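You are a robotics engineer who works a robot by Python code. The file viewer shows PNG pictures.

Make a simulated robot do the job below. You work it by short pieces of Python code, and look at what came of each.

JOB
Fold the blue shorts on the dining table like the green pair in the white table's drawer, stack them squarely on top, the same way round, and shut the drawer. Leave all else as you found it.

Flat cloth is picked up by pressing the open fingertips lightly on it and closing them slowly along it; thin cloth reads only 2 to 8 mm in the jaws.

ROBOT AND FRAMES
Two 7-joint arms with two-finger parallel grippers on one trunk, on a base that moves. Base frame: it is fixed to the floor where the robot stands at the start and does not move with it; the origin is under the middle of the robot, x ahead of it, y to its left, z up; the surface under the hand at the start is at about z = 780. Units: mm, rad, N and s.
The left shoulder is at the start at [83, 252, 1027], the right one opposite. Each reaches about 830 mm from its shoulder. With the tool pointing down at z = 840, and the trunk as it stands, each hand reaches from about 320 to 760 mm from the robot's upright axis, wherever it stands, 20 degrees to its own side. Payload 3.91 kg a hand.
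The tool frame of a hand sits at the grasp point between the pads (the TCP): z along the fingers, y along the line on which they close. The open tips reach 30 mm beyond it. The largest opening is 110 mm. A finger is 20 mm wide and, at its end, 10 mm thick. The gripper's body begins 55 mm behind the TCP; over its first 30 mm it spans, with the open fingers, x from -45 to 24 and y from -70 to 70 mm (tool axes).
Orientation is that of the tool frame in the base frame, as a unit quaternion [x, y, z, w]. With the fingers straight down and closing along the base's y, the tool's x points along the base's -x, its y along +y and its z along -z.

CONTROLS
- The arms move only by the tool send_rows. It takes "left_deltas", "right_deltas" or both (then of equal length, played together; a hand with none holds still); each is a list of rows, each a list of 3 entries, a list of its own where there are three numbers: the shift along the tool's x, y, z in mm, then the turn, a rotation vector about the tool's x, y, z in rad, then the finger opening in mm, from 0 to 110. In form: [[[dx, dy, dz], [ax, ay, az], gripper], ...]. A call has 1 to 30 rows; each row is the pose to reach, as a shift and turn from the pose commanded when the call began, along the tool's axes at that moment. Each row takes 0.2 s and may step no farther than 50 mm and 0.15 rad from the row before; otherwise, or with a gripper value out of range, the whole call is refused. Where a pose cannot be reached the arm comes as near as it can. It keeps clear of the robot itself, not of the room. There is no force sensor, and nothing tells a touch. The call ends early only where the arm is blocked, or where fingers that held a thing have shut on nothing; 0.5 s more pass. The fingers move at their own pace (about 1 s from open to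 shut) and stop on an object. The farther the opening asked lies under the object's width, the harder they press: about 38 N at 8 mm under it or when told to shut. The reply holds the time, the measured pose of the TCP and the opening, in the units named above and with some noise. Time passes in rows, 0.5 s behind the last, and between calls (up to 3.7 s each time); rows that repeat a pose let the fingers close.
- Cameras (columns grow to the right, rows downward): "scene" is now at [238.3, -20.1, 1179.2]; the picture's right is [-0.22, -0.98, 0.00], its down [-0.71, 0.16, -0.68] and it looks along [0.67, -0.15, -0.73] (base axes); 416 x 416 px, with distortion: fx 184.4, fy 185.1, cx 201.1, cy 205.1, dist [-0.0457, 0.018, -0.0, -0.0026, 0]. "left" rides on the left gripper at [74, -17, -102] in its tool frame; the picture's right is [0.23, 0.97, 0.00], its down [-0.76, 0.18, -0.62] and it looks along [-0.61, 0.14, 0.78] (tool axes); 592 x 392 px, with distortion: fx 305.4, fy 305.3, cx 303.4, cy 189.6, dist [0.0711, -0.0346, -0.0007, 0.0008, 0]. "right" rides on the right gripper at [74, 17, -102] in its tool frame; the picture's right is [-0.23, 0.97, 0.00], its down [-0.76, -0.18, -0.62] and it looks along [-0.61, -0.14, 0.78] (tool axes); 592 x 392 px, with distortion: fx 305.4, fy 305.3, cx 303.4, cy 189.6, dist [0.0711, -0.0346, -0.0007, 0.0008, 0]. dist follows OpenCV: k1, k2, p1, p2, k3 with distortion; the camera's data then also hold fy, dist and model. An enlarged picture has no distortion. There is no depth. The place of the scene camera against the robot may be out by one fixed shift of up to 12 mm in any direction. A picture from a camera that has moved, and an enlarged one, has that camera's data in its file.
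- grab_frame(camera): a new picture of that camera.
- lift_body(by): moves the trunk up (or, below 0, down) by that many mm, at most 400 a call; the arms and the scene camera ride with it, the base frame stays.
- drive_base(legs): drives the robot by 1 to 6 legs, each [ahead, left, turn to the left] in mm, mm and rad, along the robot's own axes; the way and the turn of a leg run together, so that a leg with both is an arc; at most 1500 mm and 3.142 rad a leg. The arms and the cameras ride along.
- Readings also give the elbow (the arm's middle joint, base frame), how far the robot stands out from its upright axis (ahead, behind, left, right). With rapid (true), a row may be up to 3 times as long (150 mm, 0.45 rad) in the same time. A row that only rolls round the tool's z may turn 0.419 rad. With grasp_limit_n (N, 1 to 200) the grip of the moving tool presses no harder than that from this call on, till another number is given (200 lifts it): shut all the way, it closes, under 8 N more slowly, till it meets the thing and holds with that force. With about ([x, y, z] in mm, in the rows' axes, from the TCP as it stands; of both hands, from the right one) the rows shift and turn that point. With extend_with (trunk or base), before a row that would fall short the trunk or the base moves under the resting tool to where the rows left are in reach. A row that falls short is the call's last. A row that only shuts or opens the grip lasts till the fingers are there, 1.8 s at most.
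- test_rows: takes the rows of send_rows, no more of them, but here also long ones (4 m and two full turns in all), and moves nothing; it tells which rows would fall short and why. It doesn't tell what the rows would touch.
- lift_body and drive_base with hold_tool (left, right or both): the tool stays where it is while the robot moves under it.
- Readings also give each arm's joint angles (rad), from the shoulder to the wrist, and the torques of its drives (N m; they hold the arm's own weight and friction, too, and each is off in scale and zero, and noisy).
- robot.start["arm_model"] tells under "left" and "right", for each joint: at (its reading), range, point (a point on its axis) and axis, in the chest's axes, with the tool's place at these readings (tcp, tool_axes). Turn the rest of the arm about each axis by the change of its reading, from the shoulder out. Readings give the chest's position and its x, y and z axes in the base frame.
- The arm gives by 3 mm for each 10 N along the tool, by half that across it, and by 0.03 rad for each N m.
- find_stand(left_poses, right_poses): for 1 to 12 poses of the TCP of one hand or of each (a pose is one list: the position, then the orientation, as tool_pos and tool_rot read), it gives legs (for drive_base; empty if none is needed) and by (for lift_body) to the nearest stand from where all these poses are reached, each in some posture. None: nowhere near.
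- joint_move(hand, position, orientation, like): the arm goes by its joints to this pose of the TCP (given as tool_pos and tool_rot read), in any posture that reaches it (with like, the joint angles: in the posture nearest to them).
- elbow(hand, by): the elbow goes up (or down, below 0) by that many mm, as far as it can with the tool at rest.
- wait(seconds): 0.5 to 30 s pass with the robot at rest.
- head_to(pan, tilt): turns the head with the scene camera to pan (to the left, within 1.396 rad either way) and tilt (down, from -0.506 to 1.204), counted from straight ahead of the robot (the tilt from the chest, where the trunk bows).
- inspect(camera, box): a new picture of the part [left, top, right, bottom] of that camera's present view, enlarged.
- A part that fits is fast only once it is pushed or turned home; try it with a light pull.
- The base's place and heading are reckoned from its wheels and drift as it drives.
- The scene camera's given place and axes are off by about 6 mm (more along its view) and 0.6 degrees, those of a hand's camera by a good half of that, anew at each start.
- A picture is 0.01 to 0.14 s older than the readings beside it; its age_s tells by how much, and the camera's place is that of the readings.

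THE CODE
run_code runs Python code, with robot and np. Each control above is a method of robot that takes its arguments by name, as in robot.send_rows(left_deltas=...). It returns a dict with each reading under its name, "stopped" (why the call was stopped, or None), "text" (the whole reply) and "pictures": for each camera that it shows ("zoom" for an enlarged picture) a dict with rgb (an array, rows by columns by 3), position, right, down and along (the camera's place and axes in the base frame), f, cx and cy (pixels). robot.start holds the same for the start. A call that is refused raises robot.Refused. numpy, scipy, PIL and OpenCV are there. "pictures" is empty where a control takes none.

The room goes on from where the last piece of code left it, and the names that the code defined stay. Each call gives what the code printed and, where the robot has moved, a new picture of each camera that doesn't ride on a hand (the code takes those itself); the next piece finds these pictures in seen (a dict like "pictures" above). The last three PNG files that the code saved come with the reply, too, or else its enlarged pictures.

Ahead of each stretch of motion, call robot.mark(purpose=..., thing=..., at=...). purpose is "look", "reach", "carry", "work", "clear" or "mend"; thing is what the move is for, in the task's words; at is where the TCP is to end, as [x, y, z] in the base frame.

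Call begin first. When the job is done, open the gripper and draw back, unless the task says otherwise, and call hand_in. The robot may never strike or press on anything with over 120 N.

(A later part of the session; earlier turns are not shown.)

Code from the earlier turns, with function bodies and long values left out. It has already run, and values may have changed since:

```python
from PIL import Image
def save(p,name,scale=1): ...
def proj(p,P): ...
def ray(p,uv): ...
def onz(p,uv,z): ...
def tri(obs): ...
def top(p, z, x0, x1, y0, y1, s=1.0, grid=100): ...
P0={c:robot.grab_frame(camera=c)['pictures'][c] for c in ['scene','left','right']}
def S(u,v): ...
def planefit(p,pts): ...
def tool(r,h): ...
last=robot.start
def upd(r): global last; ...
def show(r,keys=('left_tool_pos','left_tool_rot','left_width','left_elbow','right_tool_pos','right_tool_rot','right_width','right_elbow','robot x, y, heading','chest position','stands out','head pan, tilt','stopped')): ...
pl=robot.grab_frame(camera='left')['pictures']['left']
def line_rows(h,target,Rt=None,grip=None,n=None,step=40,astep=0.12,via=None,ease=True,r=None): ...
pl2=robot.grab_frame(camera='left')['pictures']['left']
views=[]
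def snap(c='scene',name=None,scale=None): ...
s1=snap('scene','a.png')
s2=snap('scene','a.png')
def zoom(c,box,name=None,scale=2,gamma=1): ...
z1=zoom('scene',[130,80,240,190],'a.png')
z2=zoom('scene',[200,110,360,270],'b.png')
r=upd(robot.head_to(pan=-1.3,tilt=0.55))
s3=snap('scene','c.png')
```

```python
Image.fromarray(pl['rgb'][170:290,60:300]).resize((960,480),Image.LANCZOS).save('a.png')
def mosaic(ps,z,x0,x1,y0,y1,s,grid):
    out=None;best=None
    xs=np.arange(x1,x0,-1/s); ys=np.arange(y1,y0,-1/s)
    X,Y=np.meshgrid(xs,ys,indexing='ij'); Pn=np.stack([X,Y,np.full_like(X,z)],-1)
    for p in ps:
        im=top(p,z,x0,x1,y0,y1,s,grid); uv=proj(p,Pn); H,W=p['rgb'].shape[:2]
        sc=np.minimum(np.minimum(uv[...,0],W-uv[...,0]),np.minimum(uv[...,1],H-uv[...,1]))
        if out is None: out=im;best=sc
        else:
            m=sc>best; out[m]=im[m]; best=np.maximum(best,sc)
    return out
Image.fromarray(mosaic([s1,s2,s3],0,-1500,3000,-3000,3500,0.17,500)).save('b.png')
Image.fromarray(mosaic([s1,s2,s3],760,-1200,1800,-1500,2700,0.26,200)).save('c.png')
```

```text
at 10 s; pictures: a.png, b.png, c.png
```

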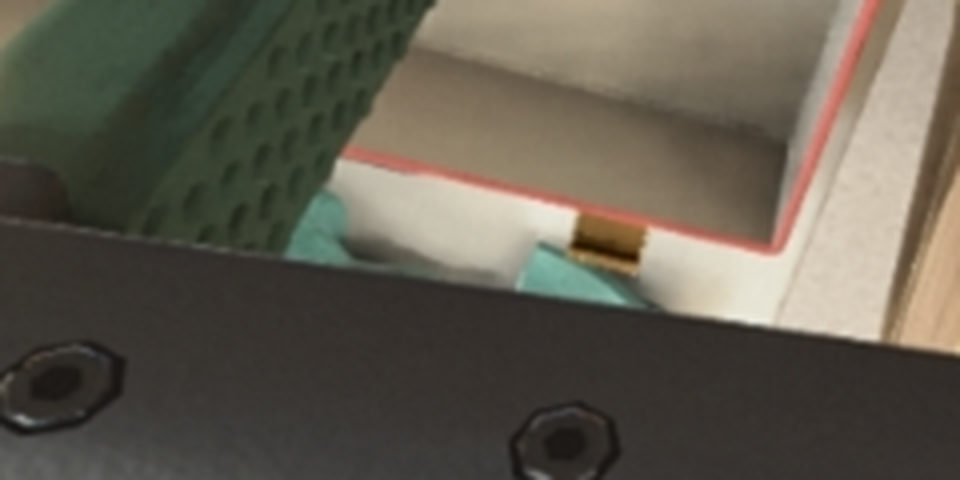

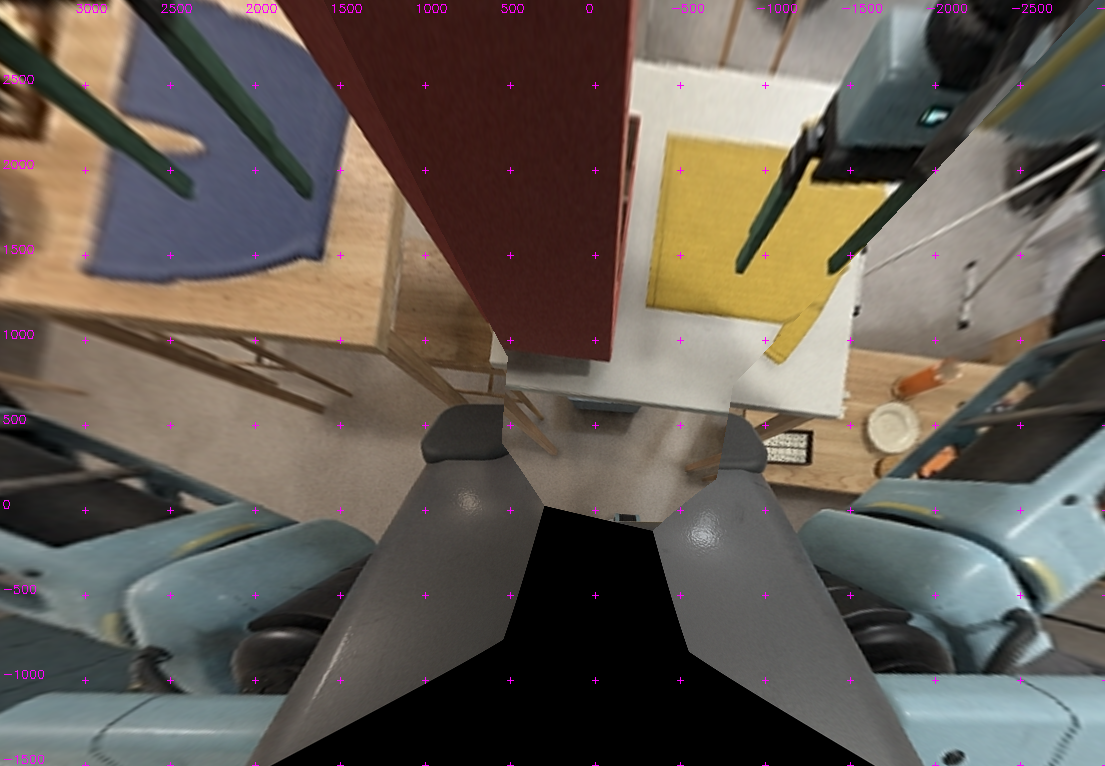

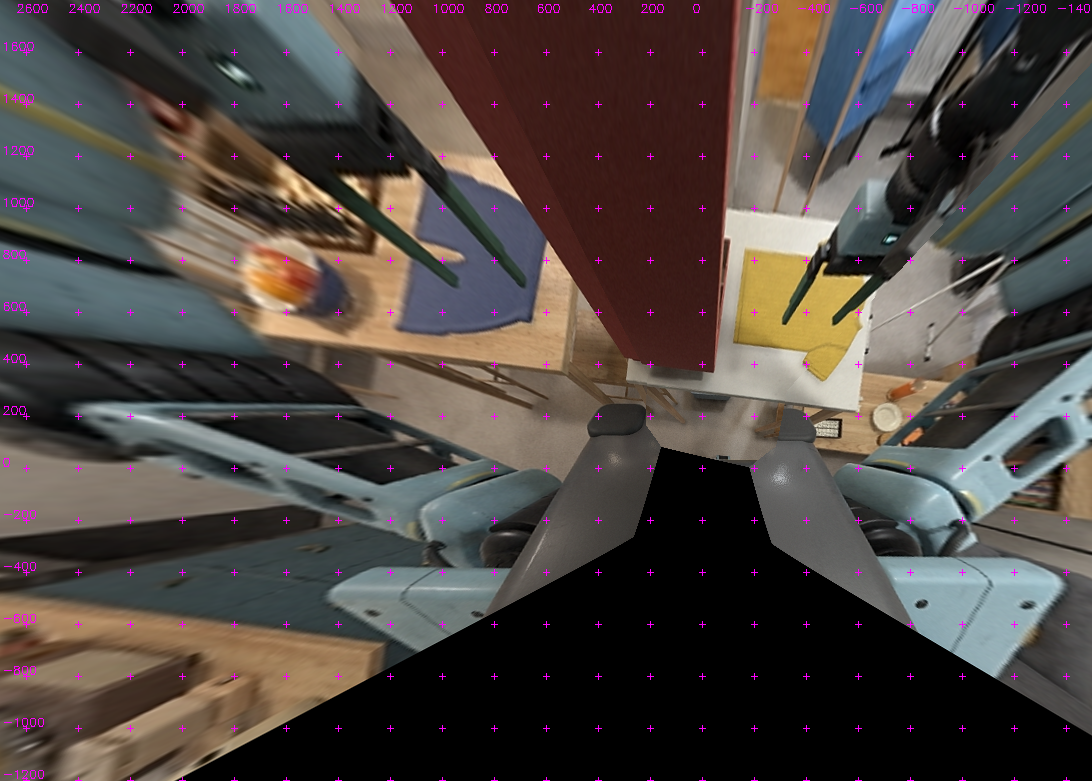

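```python
def rel2w(v,r=None):
    r=r or last; x,y,h=r['robot x, y, heading']
    return np.array([x+v[0]*np.cos(h)-v[1]*np.sin(h),y+v[0]*np.sin(h)+v[1]*np.cos(h),v[2]])
def w2rel(v,r=None):
    r=r or last; x,y,h=r['robot x, y, heading']; dx,dy=v[0]-x,v[1]-y
    return np.array([dx*np.cos(h)+dy*np.sin(h),-dx*np.sin(h)+dy*np.cos(h),v[2] if len(v)>2 else 0])
tg=rel2w([250,-400,990])
rows=line_rows('right',tg)
t=robot.test_rows(right_deltas=rows); print(t['text'])
if 'every row' in t['text']:
    robot.mark(purpose='clear',thing='right hand, drawn in to pass the lid of the red case',at=list(tg))
    r=upd(robot.send_rows(right_deltas=rows)); show(r)
```

```text
every row is in reach
left_tool_pos: [343.1, 429.5, 1009.6]; left_tool_rot: [-0.001, 1.0, 0.001, -0.002]; left_width: 110.0; left_elbow: [83.9, 545.8, 1080.0]; right_tool_pos: [95.1, -401.9, 990.4]; right_tool_rot: [0.004, 1.0, -0.002, -0.003]; right_width: 110.0; right_elbow: [-108.8, -583.1, 1037.0]; robot x, y, heading: [-152.3, 0.9, -0.008]; chest position: [-82.5, 0.3, 1037.8]; stands out: [540.0, 320.0, 610.0, 660.0]; head pan, tilt: [-1.302, 0.552]; stopped: None
at 13 s; pictures: scene
```

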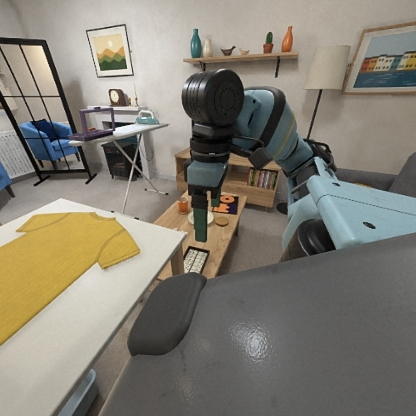

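```python
robot.mark(purpose='look',thing='the blue shorts on the dining table, and the white table with the drawer',at=[500,1250,1010])
r=upd(robot.drive_base(legs=[[50,860,-0.105]])); show(r); print(r['t'])
s4=snap('scene','a.png')
r=upd(robot.head_to(pan=0.0,tilt=0.6))
s5=snap('scene','b.png')
l2=snap('left','c.png')
```

```text
left_tool_pos: [482.5, 1238.8, 1009.6]; left_tool_rot: [0.05, 0.999, 0.002, -0.002]; left_width: 110.0; left_elbow: [237.0, 1382.0, 1080.0]; right_tool_pos: [152.9, 436.7, 989.8]; right_tool_rot: [0.053, 0.999, -0.002, -0.003]; right_width: 110.0; right_elbow: [-67.2, 277.2, 1036.9]; robot x, y, heading: [-47.7, 865.6, -0.107]; chest position: [16.6, 854.2, 1037.9]; stands out: [540.0, 320.0, 610.0, 660.0]; head pan, tilt: [-1.302, 0.552]; stopped: None
20.9
at 23 s; pictures: scene, a.png, b.png, c.png
```

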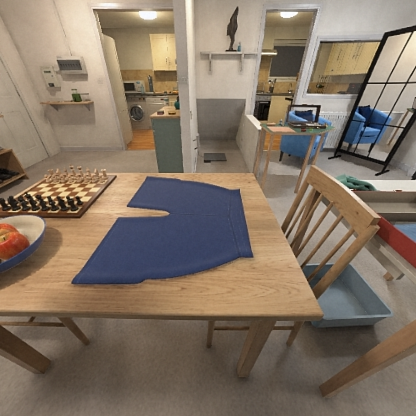

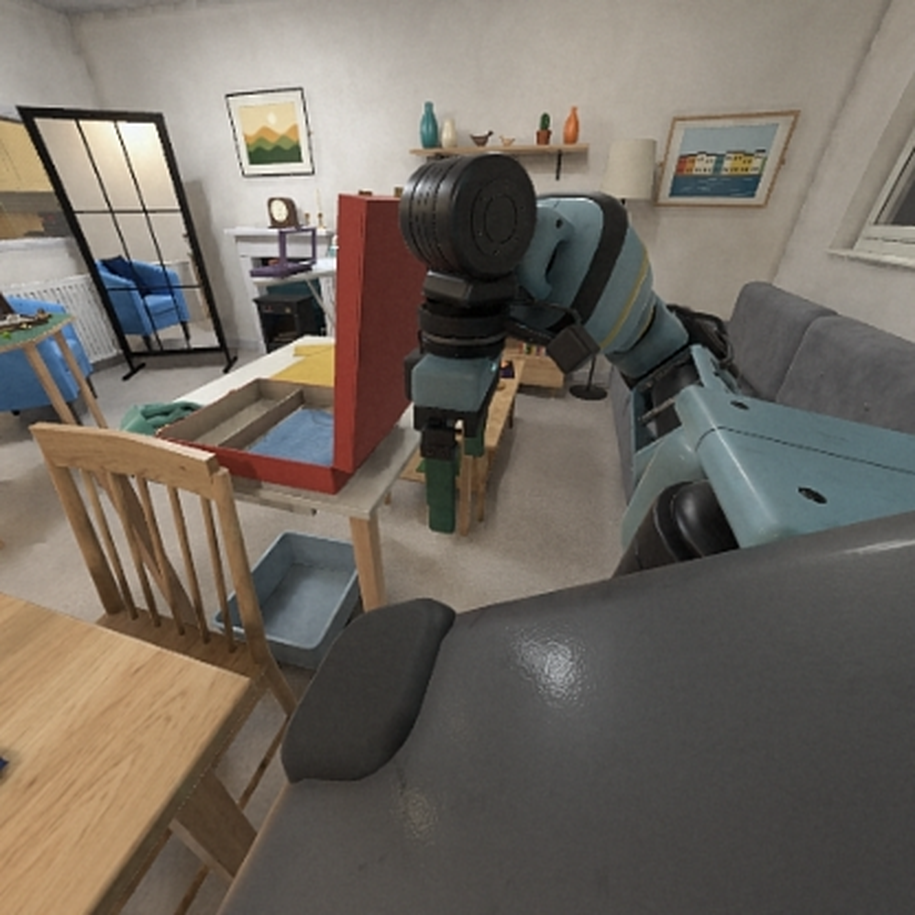

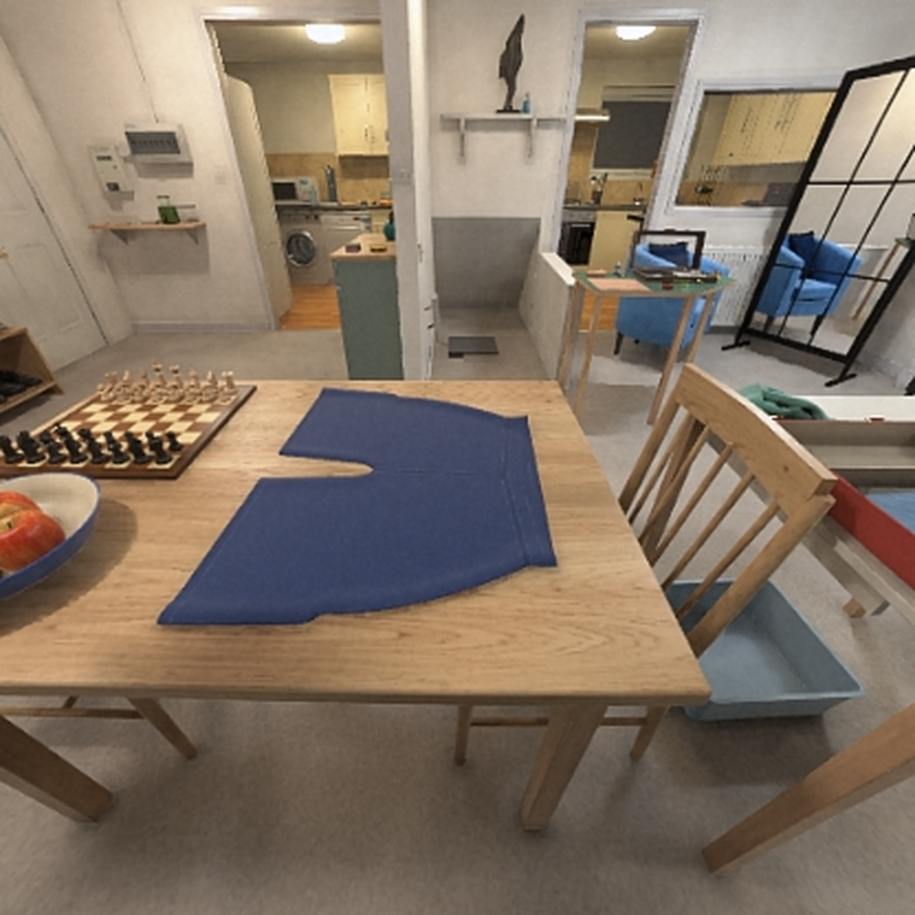

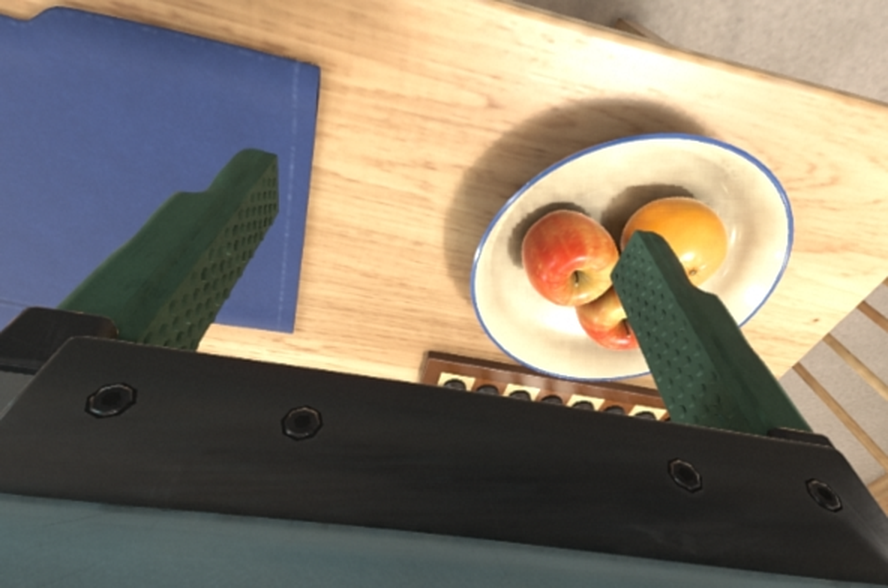

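```python
z3=zoom('scene',[60,140,280,300],'b.png',2.2)
z4=zoom('scene',[140,70,290,220],'c.png',2.2)
r=upd(robot.head_to(pan=1.39,tilt=0.5))
s6=snap('scene','a.png')
```

```text
at 25 s; pictures: scene, b.png, c.png, a.png
```

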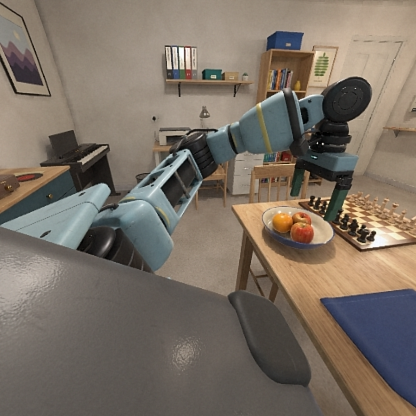

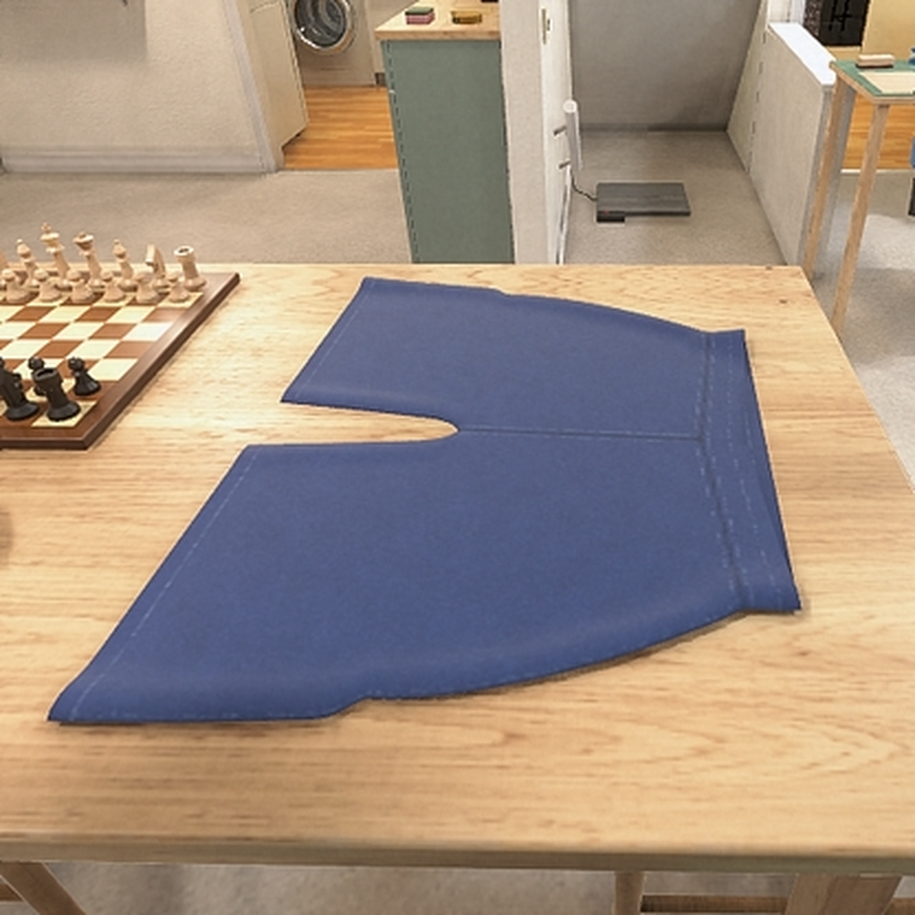

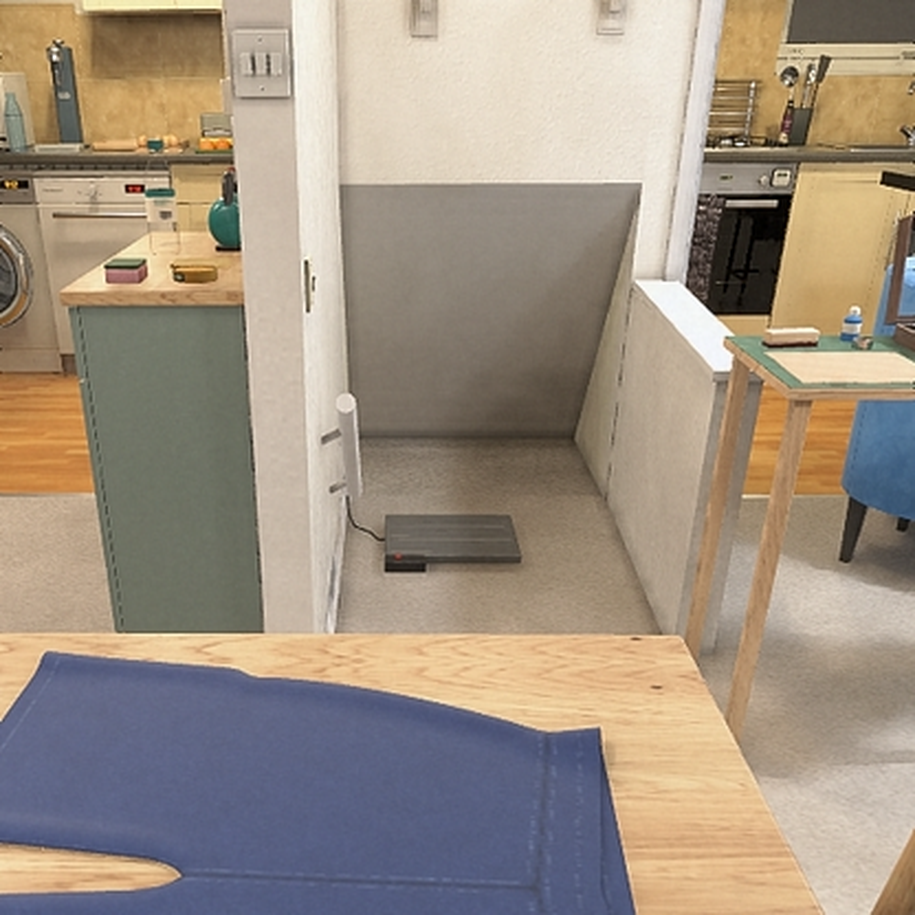

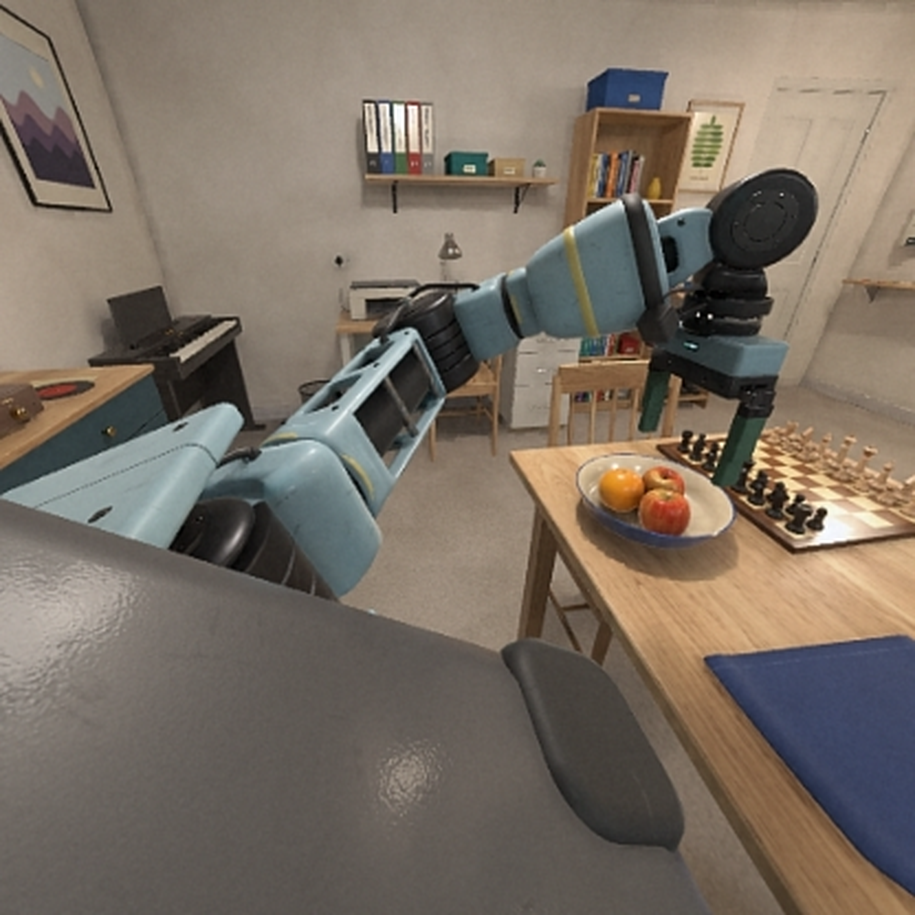

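```python
r=upd(robot.head_to(pan=-0.95,tilt=0.6))
s7=snap('scene','a.png')
uv=proj(s7,[[620,250,730]])[0]; print(uv)
z5=zoom('scene',[int(uv[0]-90),int(uv[1]-90),int(uv[0]+90),int(uv[1]+90)],'b.png',2.2,0.8)
r2=snap('right','c.png')
```

```text
[165.98773433 206.81839941]
at 27 s; pictures: scene, a.png, b.png, c.png
```

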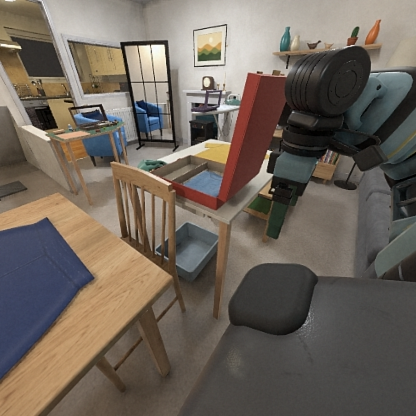

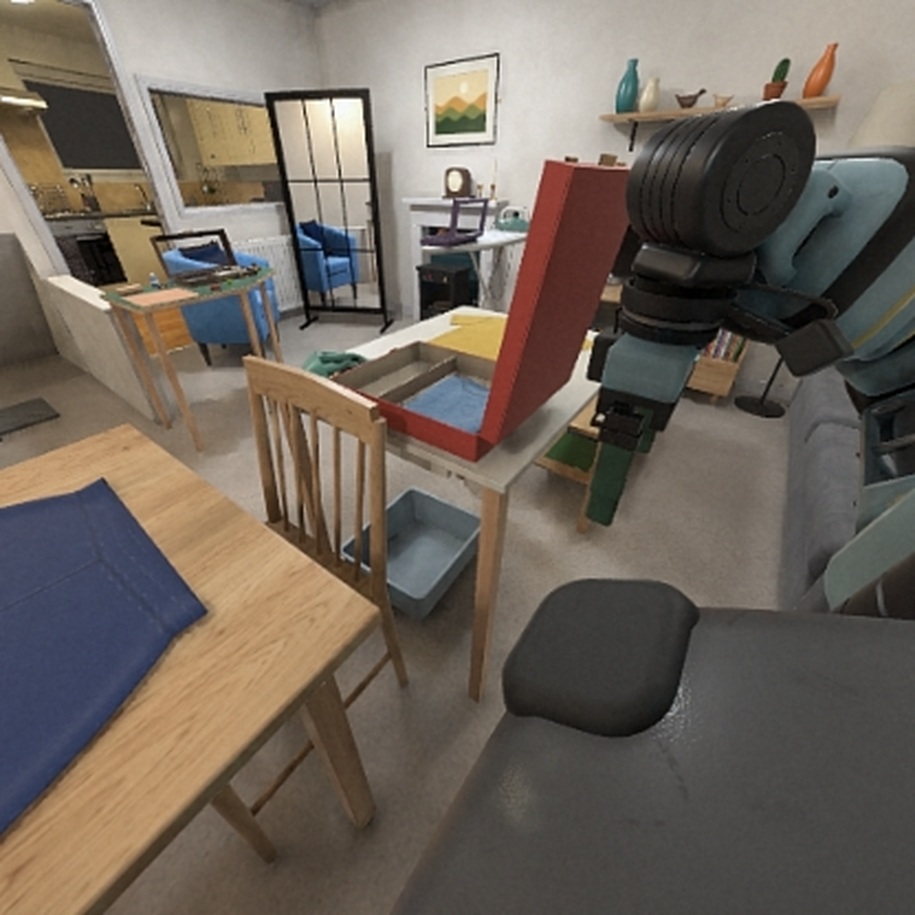

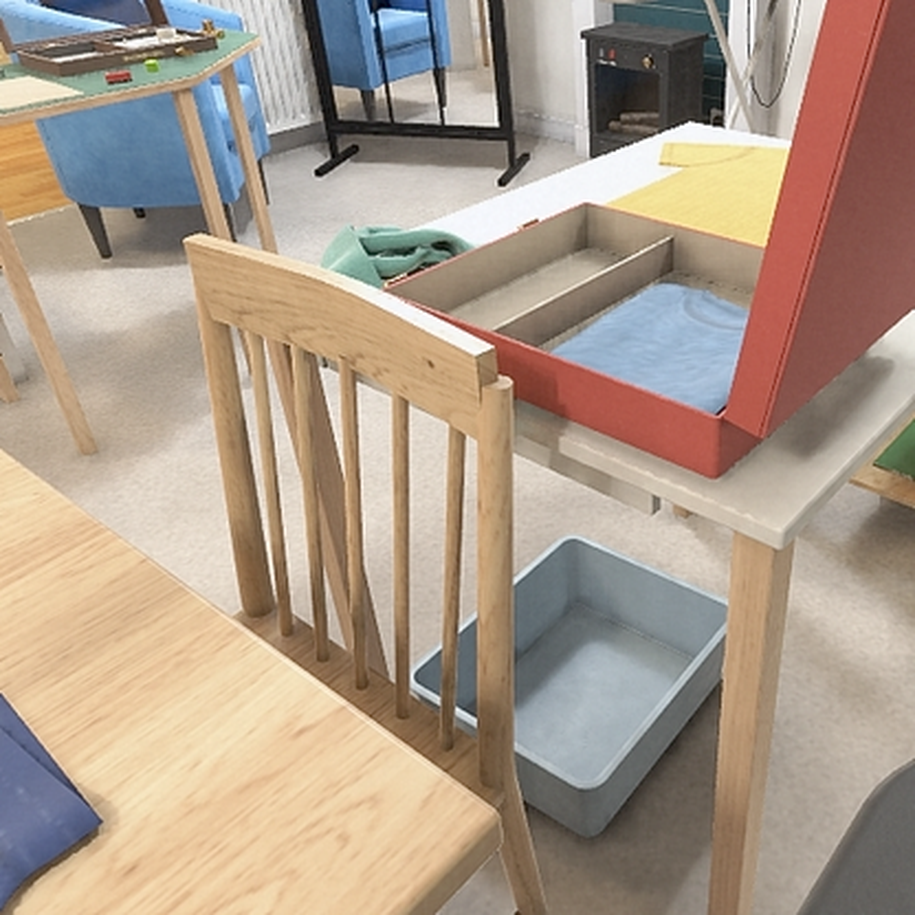

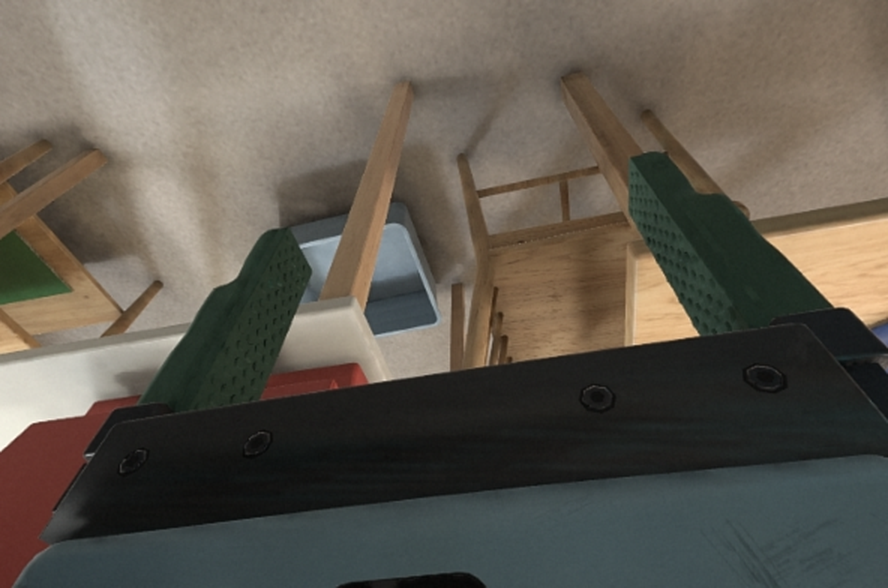

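```python
z6=zoom('scene',[165,190,235,260],'a.png',2.2,0.8)
Image.fromarray(s5['rgb'][200:320,330:416]).resize((688,960),Image.LANCZOS).save('b.png')
Image.fromarray(s4['rgb'][180:280,70:200]).resize((1040,800),Image.LANCZOS).save('c.png')
```

```text
at 27 s; pictures: a.png, b.png, c.png
```

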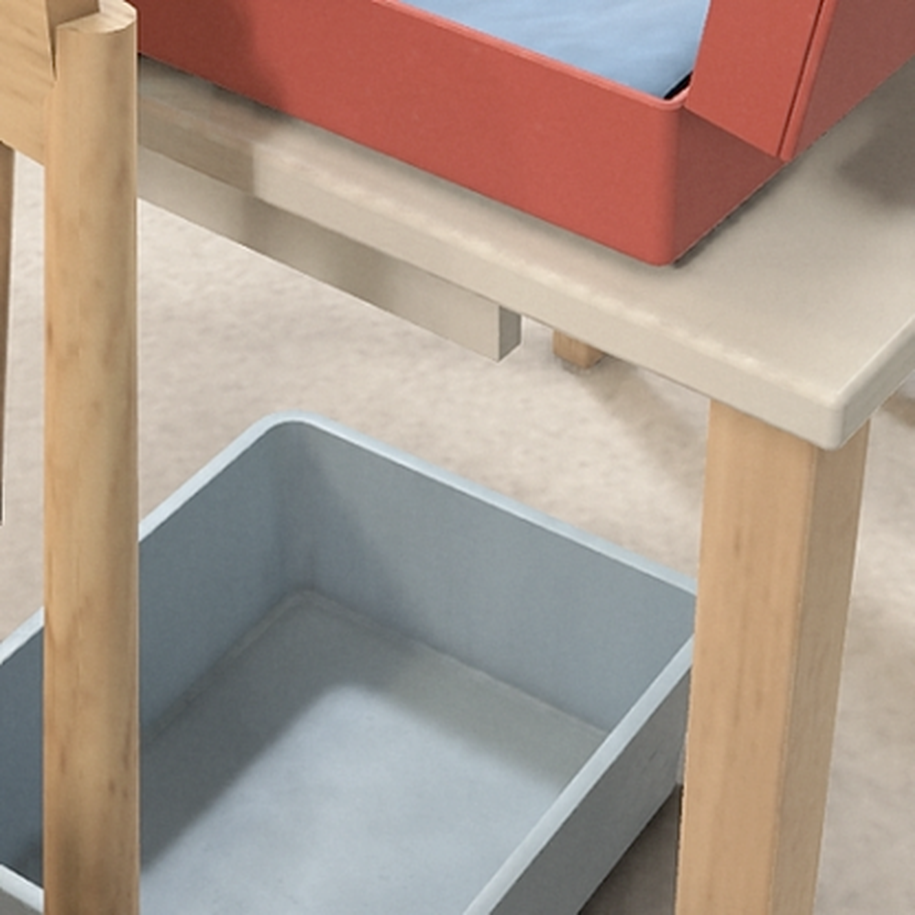

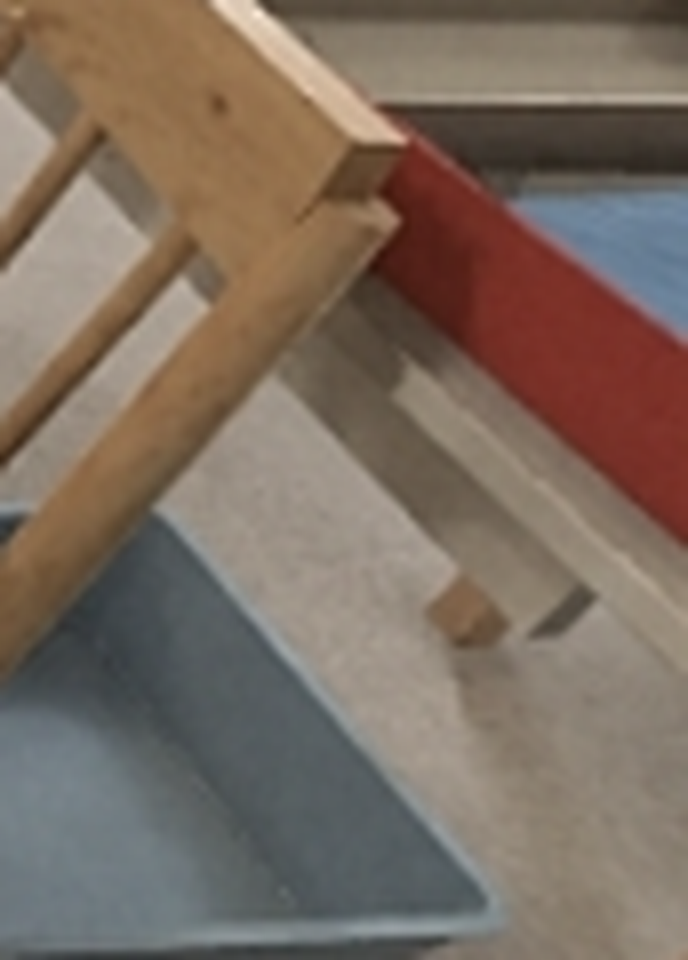

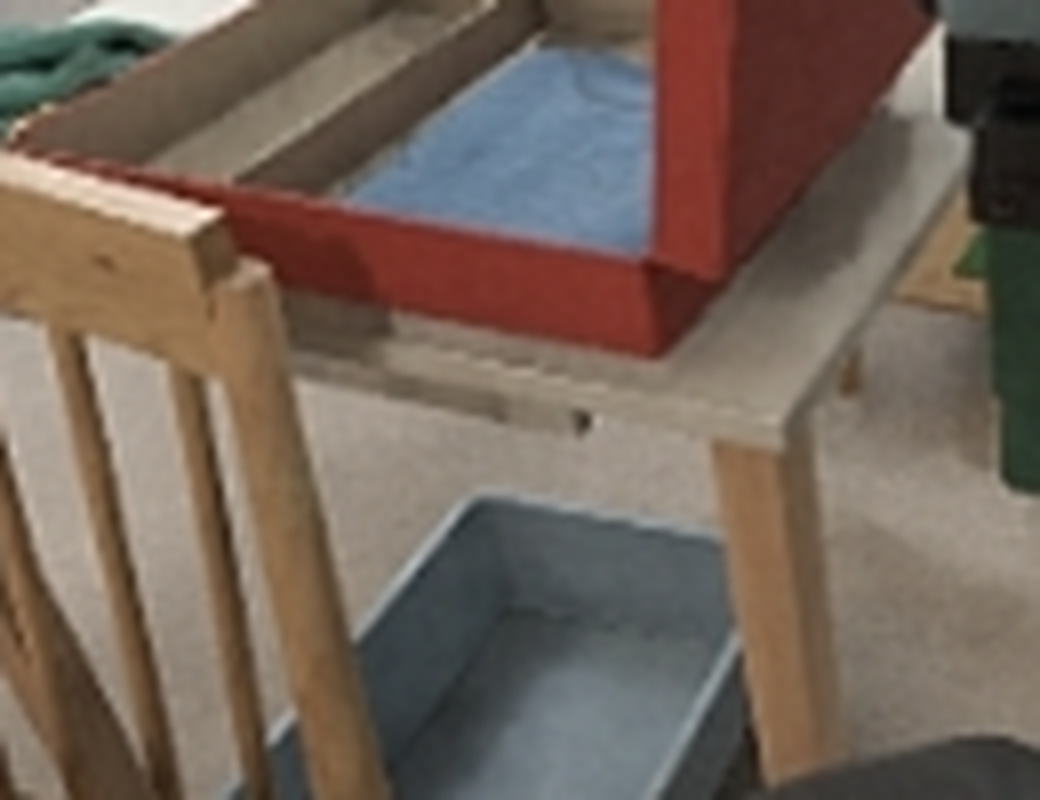

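```python
def q(u,v,s=2.2): return ((u+0.5)/s-0.5,(v+0.5)/s-0.5)
print('board corner',tri([(z6,q(498,361)),(s5,(330+530/8-0.5,200+637/8-0.5)),(s4,(70+574/8-0.5,180+433/8-0.5))]))
print('white corner',tri([(z6,q(838,405)),(s4,(70+785/8-0.5,180+420/8-0.5)),(r2,q(352,298,1.5))]))
print('dining corner',tri([(s5,q(710,692)),(s7,q(380,608)),(s4,q(249,680)),(r2,q(631,245,1.5))]))
print('hem corner',tri([(z3,q(48,718)),(l2,q(319,66,1.5)),(s6,q(705,658))]))
print('hem inner',tri([(z3,q(247,447)),(l2,q(294,332,1.5)),(s6,q(898,635))]))
print('dining left corner',tri([(s6,q(512,453)),(z2,q(30,221,2))]))
print('chair left post',tri([(s6,q(558,366)),(z1,q(690,470,2))]))
for nm,p,u in [('desk chair leg',s6,(433,461)),('desk chair leg2',s6,(495,455)),('filing',s6,(512,429)),('filing2',s6,(568,425)),('piano foot',s6,(262,430)),('bookcase',s6,(700,405)),('door corner',s6,(805,388)),
   ('shoe rack',s5,(63,395)),('wall corner',s5,(135,333)),('kitchen door',s5,(275,330)),('green table leg',s7,(200,449)),('green table leg2',s7,(168,427)),('half wall',s7,(157,421)),('armchair',s7,(210,364)),('mirror',s7,(303,328)),('mirror2',s7,(383,332))]:
    print(nm,onz(p,q(*u),0).round())
print('partition',tri([(z4,q(262,100)),(P0['scene'],S(160,155))]))
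Image.fromarray(mosaic([s5,s6,s7],0,-1200,4000,-2000,4000,0.18,500)).save('b.png')
Image.fromarray(mosaic([s5,s6,s7],750,-1000,2600,-1200,3000,0.26,200)).save('c.png')
```

```text
board corner (array([464.8305559 , 191.04986339, 692.62010211]), [3.158568987592272, 1.5004853044970616, 1.665171905222011])
white corner (array([302.29379354, 289.54256652, 798.99036419]), [6.799356922379065, 7.077475022068148, 13.689486291428206])
dining corner (array([369.30053376, 530.66074827, 746.08298066]), [6.3848093242755715, 5.771227598852695, 5.39762287013441, 16.57283665876691])
hem corner (array([ 506.03767545, 1143.95529085,  770.52058728]), [3.489631647593179, 7.6170330827244745, 5.059367205576043])
hem inner (array([ 785.83170062, 1099.50390758,  756.97957613]), [6.008745351403577, 9.99064010736455, 5.068288766874252])
dining left corner (array([ 521.96475707, 1702.02794288,  754.71967711]), [3.6555249065723703, 3.65552490657266])
chair left post (array([ 857.49658029, 2113.04659496,  772.74810781]), [44.05563621968204, 44.05563621968239])
desk chair leg [ 663. 2983.    0.]
desk chair leg2 [1048. 2946.    0.]
filing [1306. 3256.   -0.]
filing2 [1720. 3205.    0.]
piano foot [-364. 3731.    0.]
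bookcase [2972. 3243.    0.]
door corner [4271. 3303.    0.]
shoe rack [2889. 3132.    0.]
wall corner [4217. 3331.    0.]
kitchen door [4131. 2017.    0.]
green table leg [2160. -143.    0.]
green table leg2 [2538. -191.    0.]
half wall [2665. -198.    0.]
armchair [3187. -912.    0.]
mirror [ 3210. -1910.     0.]
mirror2 [ 2469. -2184.     0.]
partition (array([2383.65960774,  739.03474176, 1027.40781628]), [145.29484306649724, 145.29484306649718])
at 27 s; pictures: b.png, c.png
```

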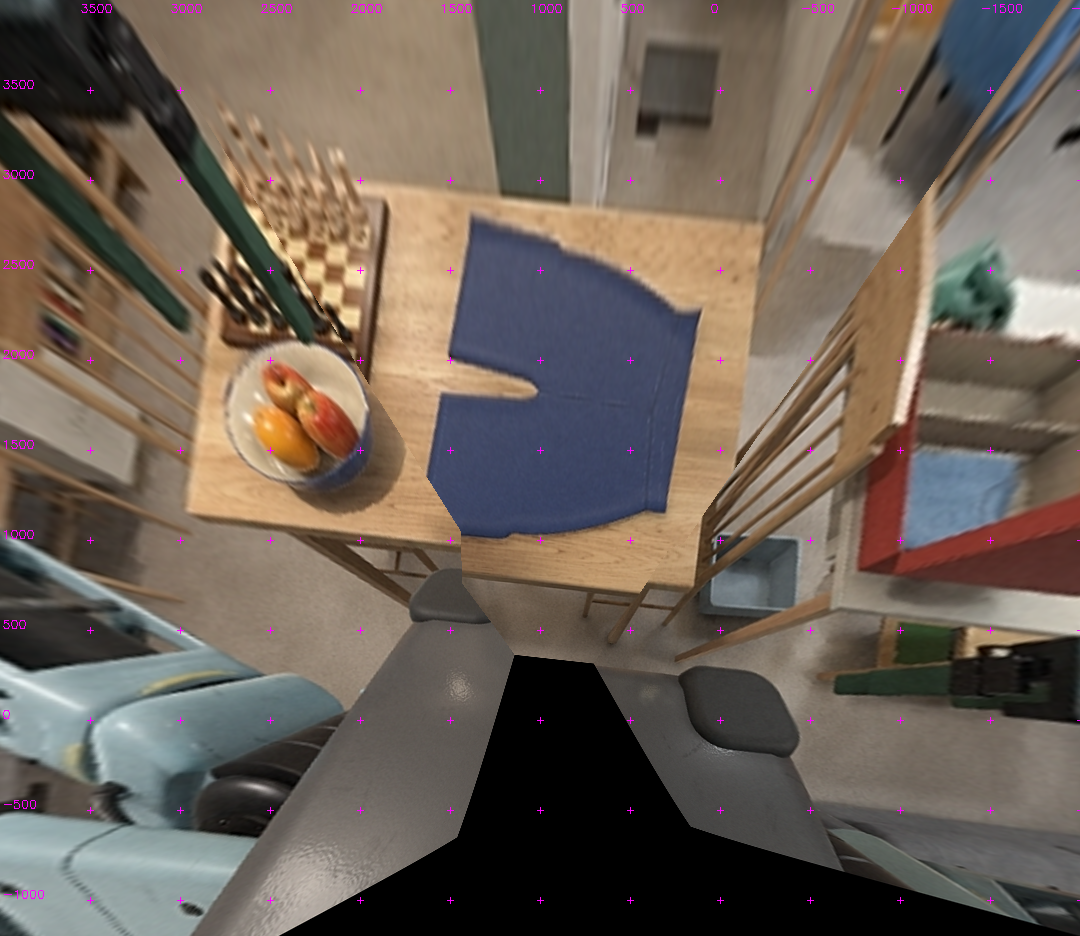

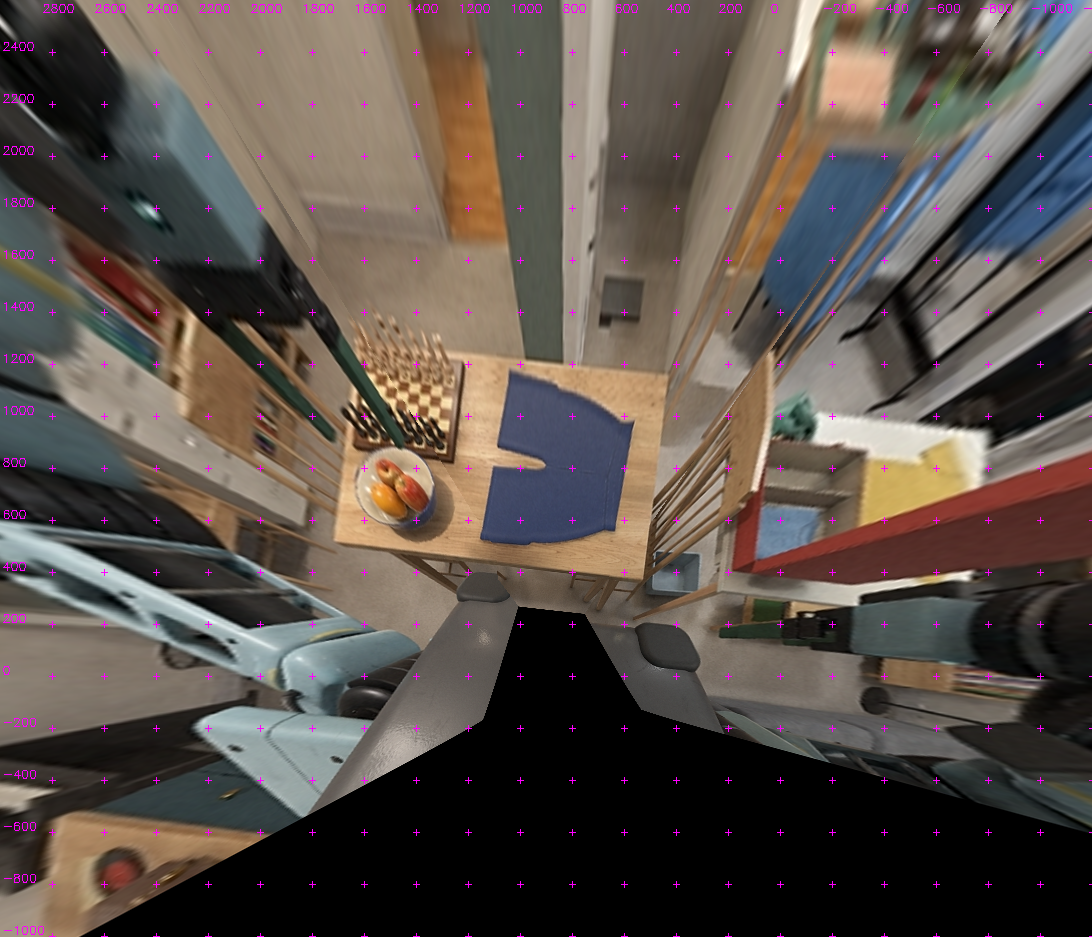

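```python
TH=-0.115
def room(P): 
    P=np.asarray(P,float); return np.array([P[0]*np.cos(TH)+P[1]*np.sin(TH),-P[0]*np.sin(TH)+P[1]*np.cos(TH),*P[2:]])
X,e=tri([(s5,q(831,478)),(s7,q(376,404)),(s4,q(214,455)),(pl2,q(222,135,1.5))]);print('right chair top',X,e)
for z in (850,900): print(z,room(onz(s6,q(558,366),z)).round(),room(onz(s6,q(660,360),z)).round())
for z in (750,850): print('sideboard',z,room(onz(s6,q(153,368),z)).round(),room(onz(s6,q(0,465),z)).round(),room(onz(s2,q(47,418),z)).round(),room(onz(s2,q(230,297),z)).round())
print(tri([(s6,q(153,368)),(s2,q(230,297))]))
print('cabinet',tri([(z4,q(62,292)),(P0['scene'],S(70,152))]))
for z in (850,900,950): print('cab',z,room(onz(z4,q(62,292),z)).round())
print('robot',room(last['robot x, y, heading'][:2]))
```

```text
right chair top [516.42088178 327.22997183 907.23765207] [7.089883303457566, 2.5185105483642136, 5.949277034168603, 2.246708158950607]
850 [ 570. 2086.  850.] [ 933. 2100.  850.]
900 [ 494. 1930.  900.] [ 806. 1942.  900.]
sideboard 750 [-836. 2651.  750.] [-844. 1899.  750.] [-835. 1162.  750.] [-822. 2750.  750.]
sideboard 850 [-651. 2284.  850.] [-657. 1695.  850.] [-648.  930.  850.] [-638. 2170.  850.]
(array([-436.73008531, 2489.22745372,  809.2935648 ]), [3.2368782822421656, 3.2368782822421602])
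cabinet (array([3017.34221947, 1245.24045046,  805.61898168]), [15.969329297890553, 15.969329297890166])
cab 850 [2450. 1477.  850.]
cab 900 [2115. 1388.  900.]
cab 950 [1781. 1299.  950.]
robot [-146.62179988  854.51992241]
at 27 s; pictures: none, as the robot has not moved
```

```python
robot.mark(purpose='reach',thing="the white table's drawer, on its far side",at=[1450,1880,1010])
r=upd(robot.head_to(pan=1.0,tilt=0.6))
r=upd(robot.drive_base(legs=[[0,895,0],[0,1150,-1.575]])); show(r); print(r['t'], room(r['robot x, y, heading'][:2]))
s8=snap('scene','a.png'); l3=snap('left','b.png'); r3=snap('right','c.png')
```

```text
left_tool_pos: [1205.8, 1851.4, 1009.4]; left_tool_rot: [0.738, 0.674, 0.002, -0.001]; left_width: 110.0; left_elbow: [1346.0, 2098.1, 1080.0]; right_tool_pos: [401.3, 2174.6, 990.0]; right_tool_rot: [0.741, 0.671, 0.001, -0.003]; right_width: 110.0; right_elbow: [238.8, 2394.0, 1037.0]; robot x, y, heading: [825.1, 2380.0, -1.665]; chest position: [817.8, 2314.3, 1038.0]; stands out: [540.0, 320.0, 610.0, 660.0]; head pan, tilt: [1.002, 0.602]; stopped: None
47.5 [ 546.55291816 2458.95707926]
at 48 s; pictures: scene, a.png, b.png, c.png
```

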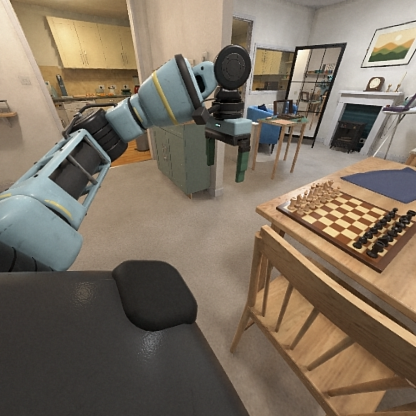

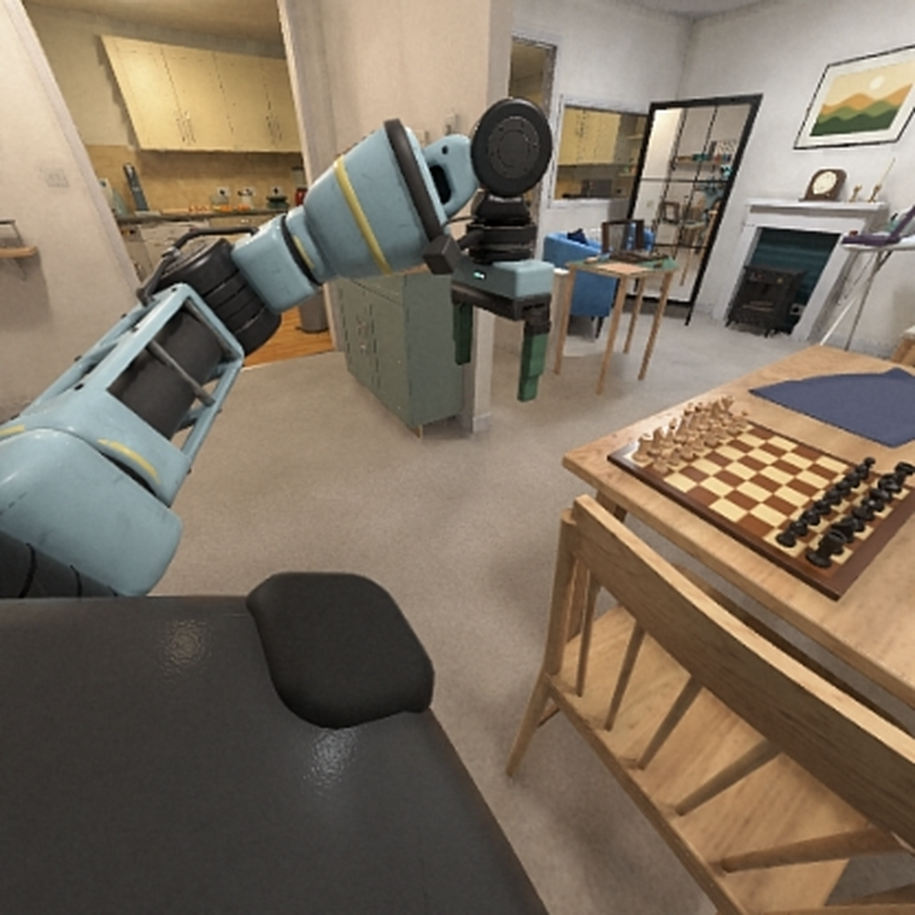

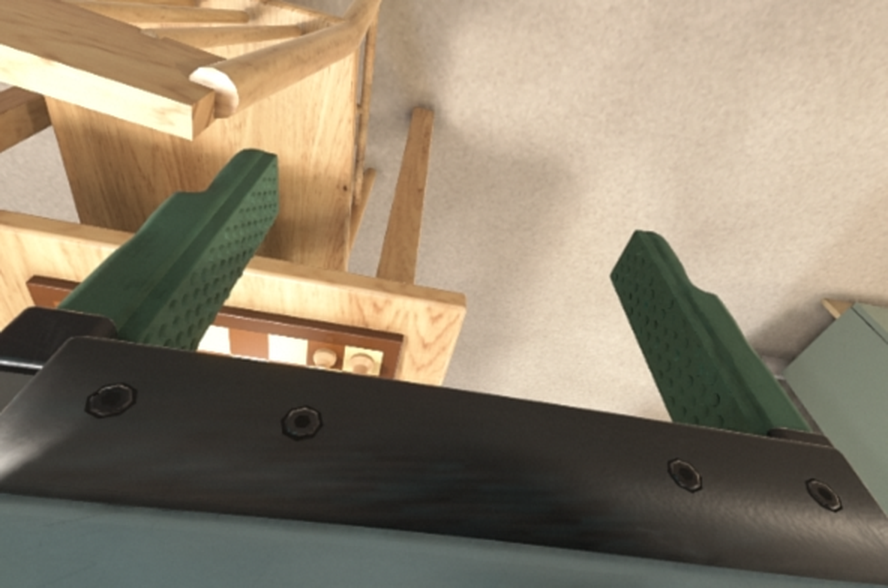

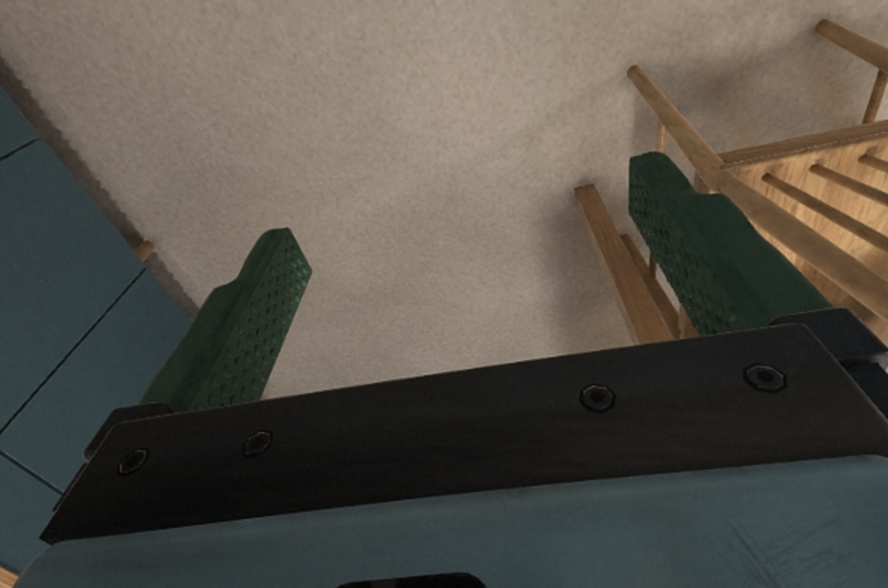

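```python
for nm,u,z in [('cabinet leg',(421,437),0),('partition',(476,436),0),('partition2',(490,432),0),('chair leg',(512,777),0),('table corner',(563,457),755),('table far corner',(816,346),755),('green table leg',(599,394),0),('g2',(640,379),0),('chair top',(580,497),910)]:
    print(nm,room(onz(s8,q(*u),z)).round())
print(room(tri([(s8,q(563,457)),(l3,q(465,296,1.5))])[0]))
```

```text
cabinet leg [2312. 1372.    0.]
partition [2162. 1107.    0.]
partition2 [2155. 1015.    0.]
chair leg [ 845. 1929.    0.]
table corner [1054. 1731.  755.]
table far corner [1068.  547.  755.]
green table leg [2160.  101.    0.]
g2 [2170. -350.    0.]
chair top [ 844. 1953.  910.]
[1045.19895105 1757.56002741  763.70640754]
at 48 s; pictures: none, as the robot has not moved
```

```python
r=upd(robot.drive_base(legs=[[0,250,0],[0,1160,-1.59],[0,1050,0]])); show(r); print(r['t'], room(r['robot x, y, heading'][:2]))
s9=snap('scene','a.png'); l4=snap('left','b.png'); r4=snap('right','c.png')
```

```text
left_tool_pos: [1093.5, 137.8, 1009.6]; left_tool_rot: [0.999, -0.044, 0.002, 0.001]; left_width: 110.0; left_elbow: [1340.9, -2.2, 1080.1]; right_tool_pos: [1415.0, 943.0, 989.9]; right_tool_rot: [0.999, -0.048, 0.003, -0.002]; right_width: 110.0; right_elbow: [1633.0, 1105.0, 1037.2]; robot x, y, heading: [1621.2, 519.0, 3.048]; chest position: [1555.5, 526.8, 1037.9]; stands out: [540.0, 320.0, 610.0, 660.0]; head pan, tilt: [1.002, 0.602]; stopped: None
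69.2 [1550.93809305  701.59922428]
at 69 s; pictures: scene, a.png, b.png, c.png
```

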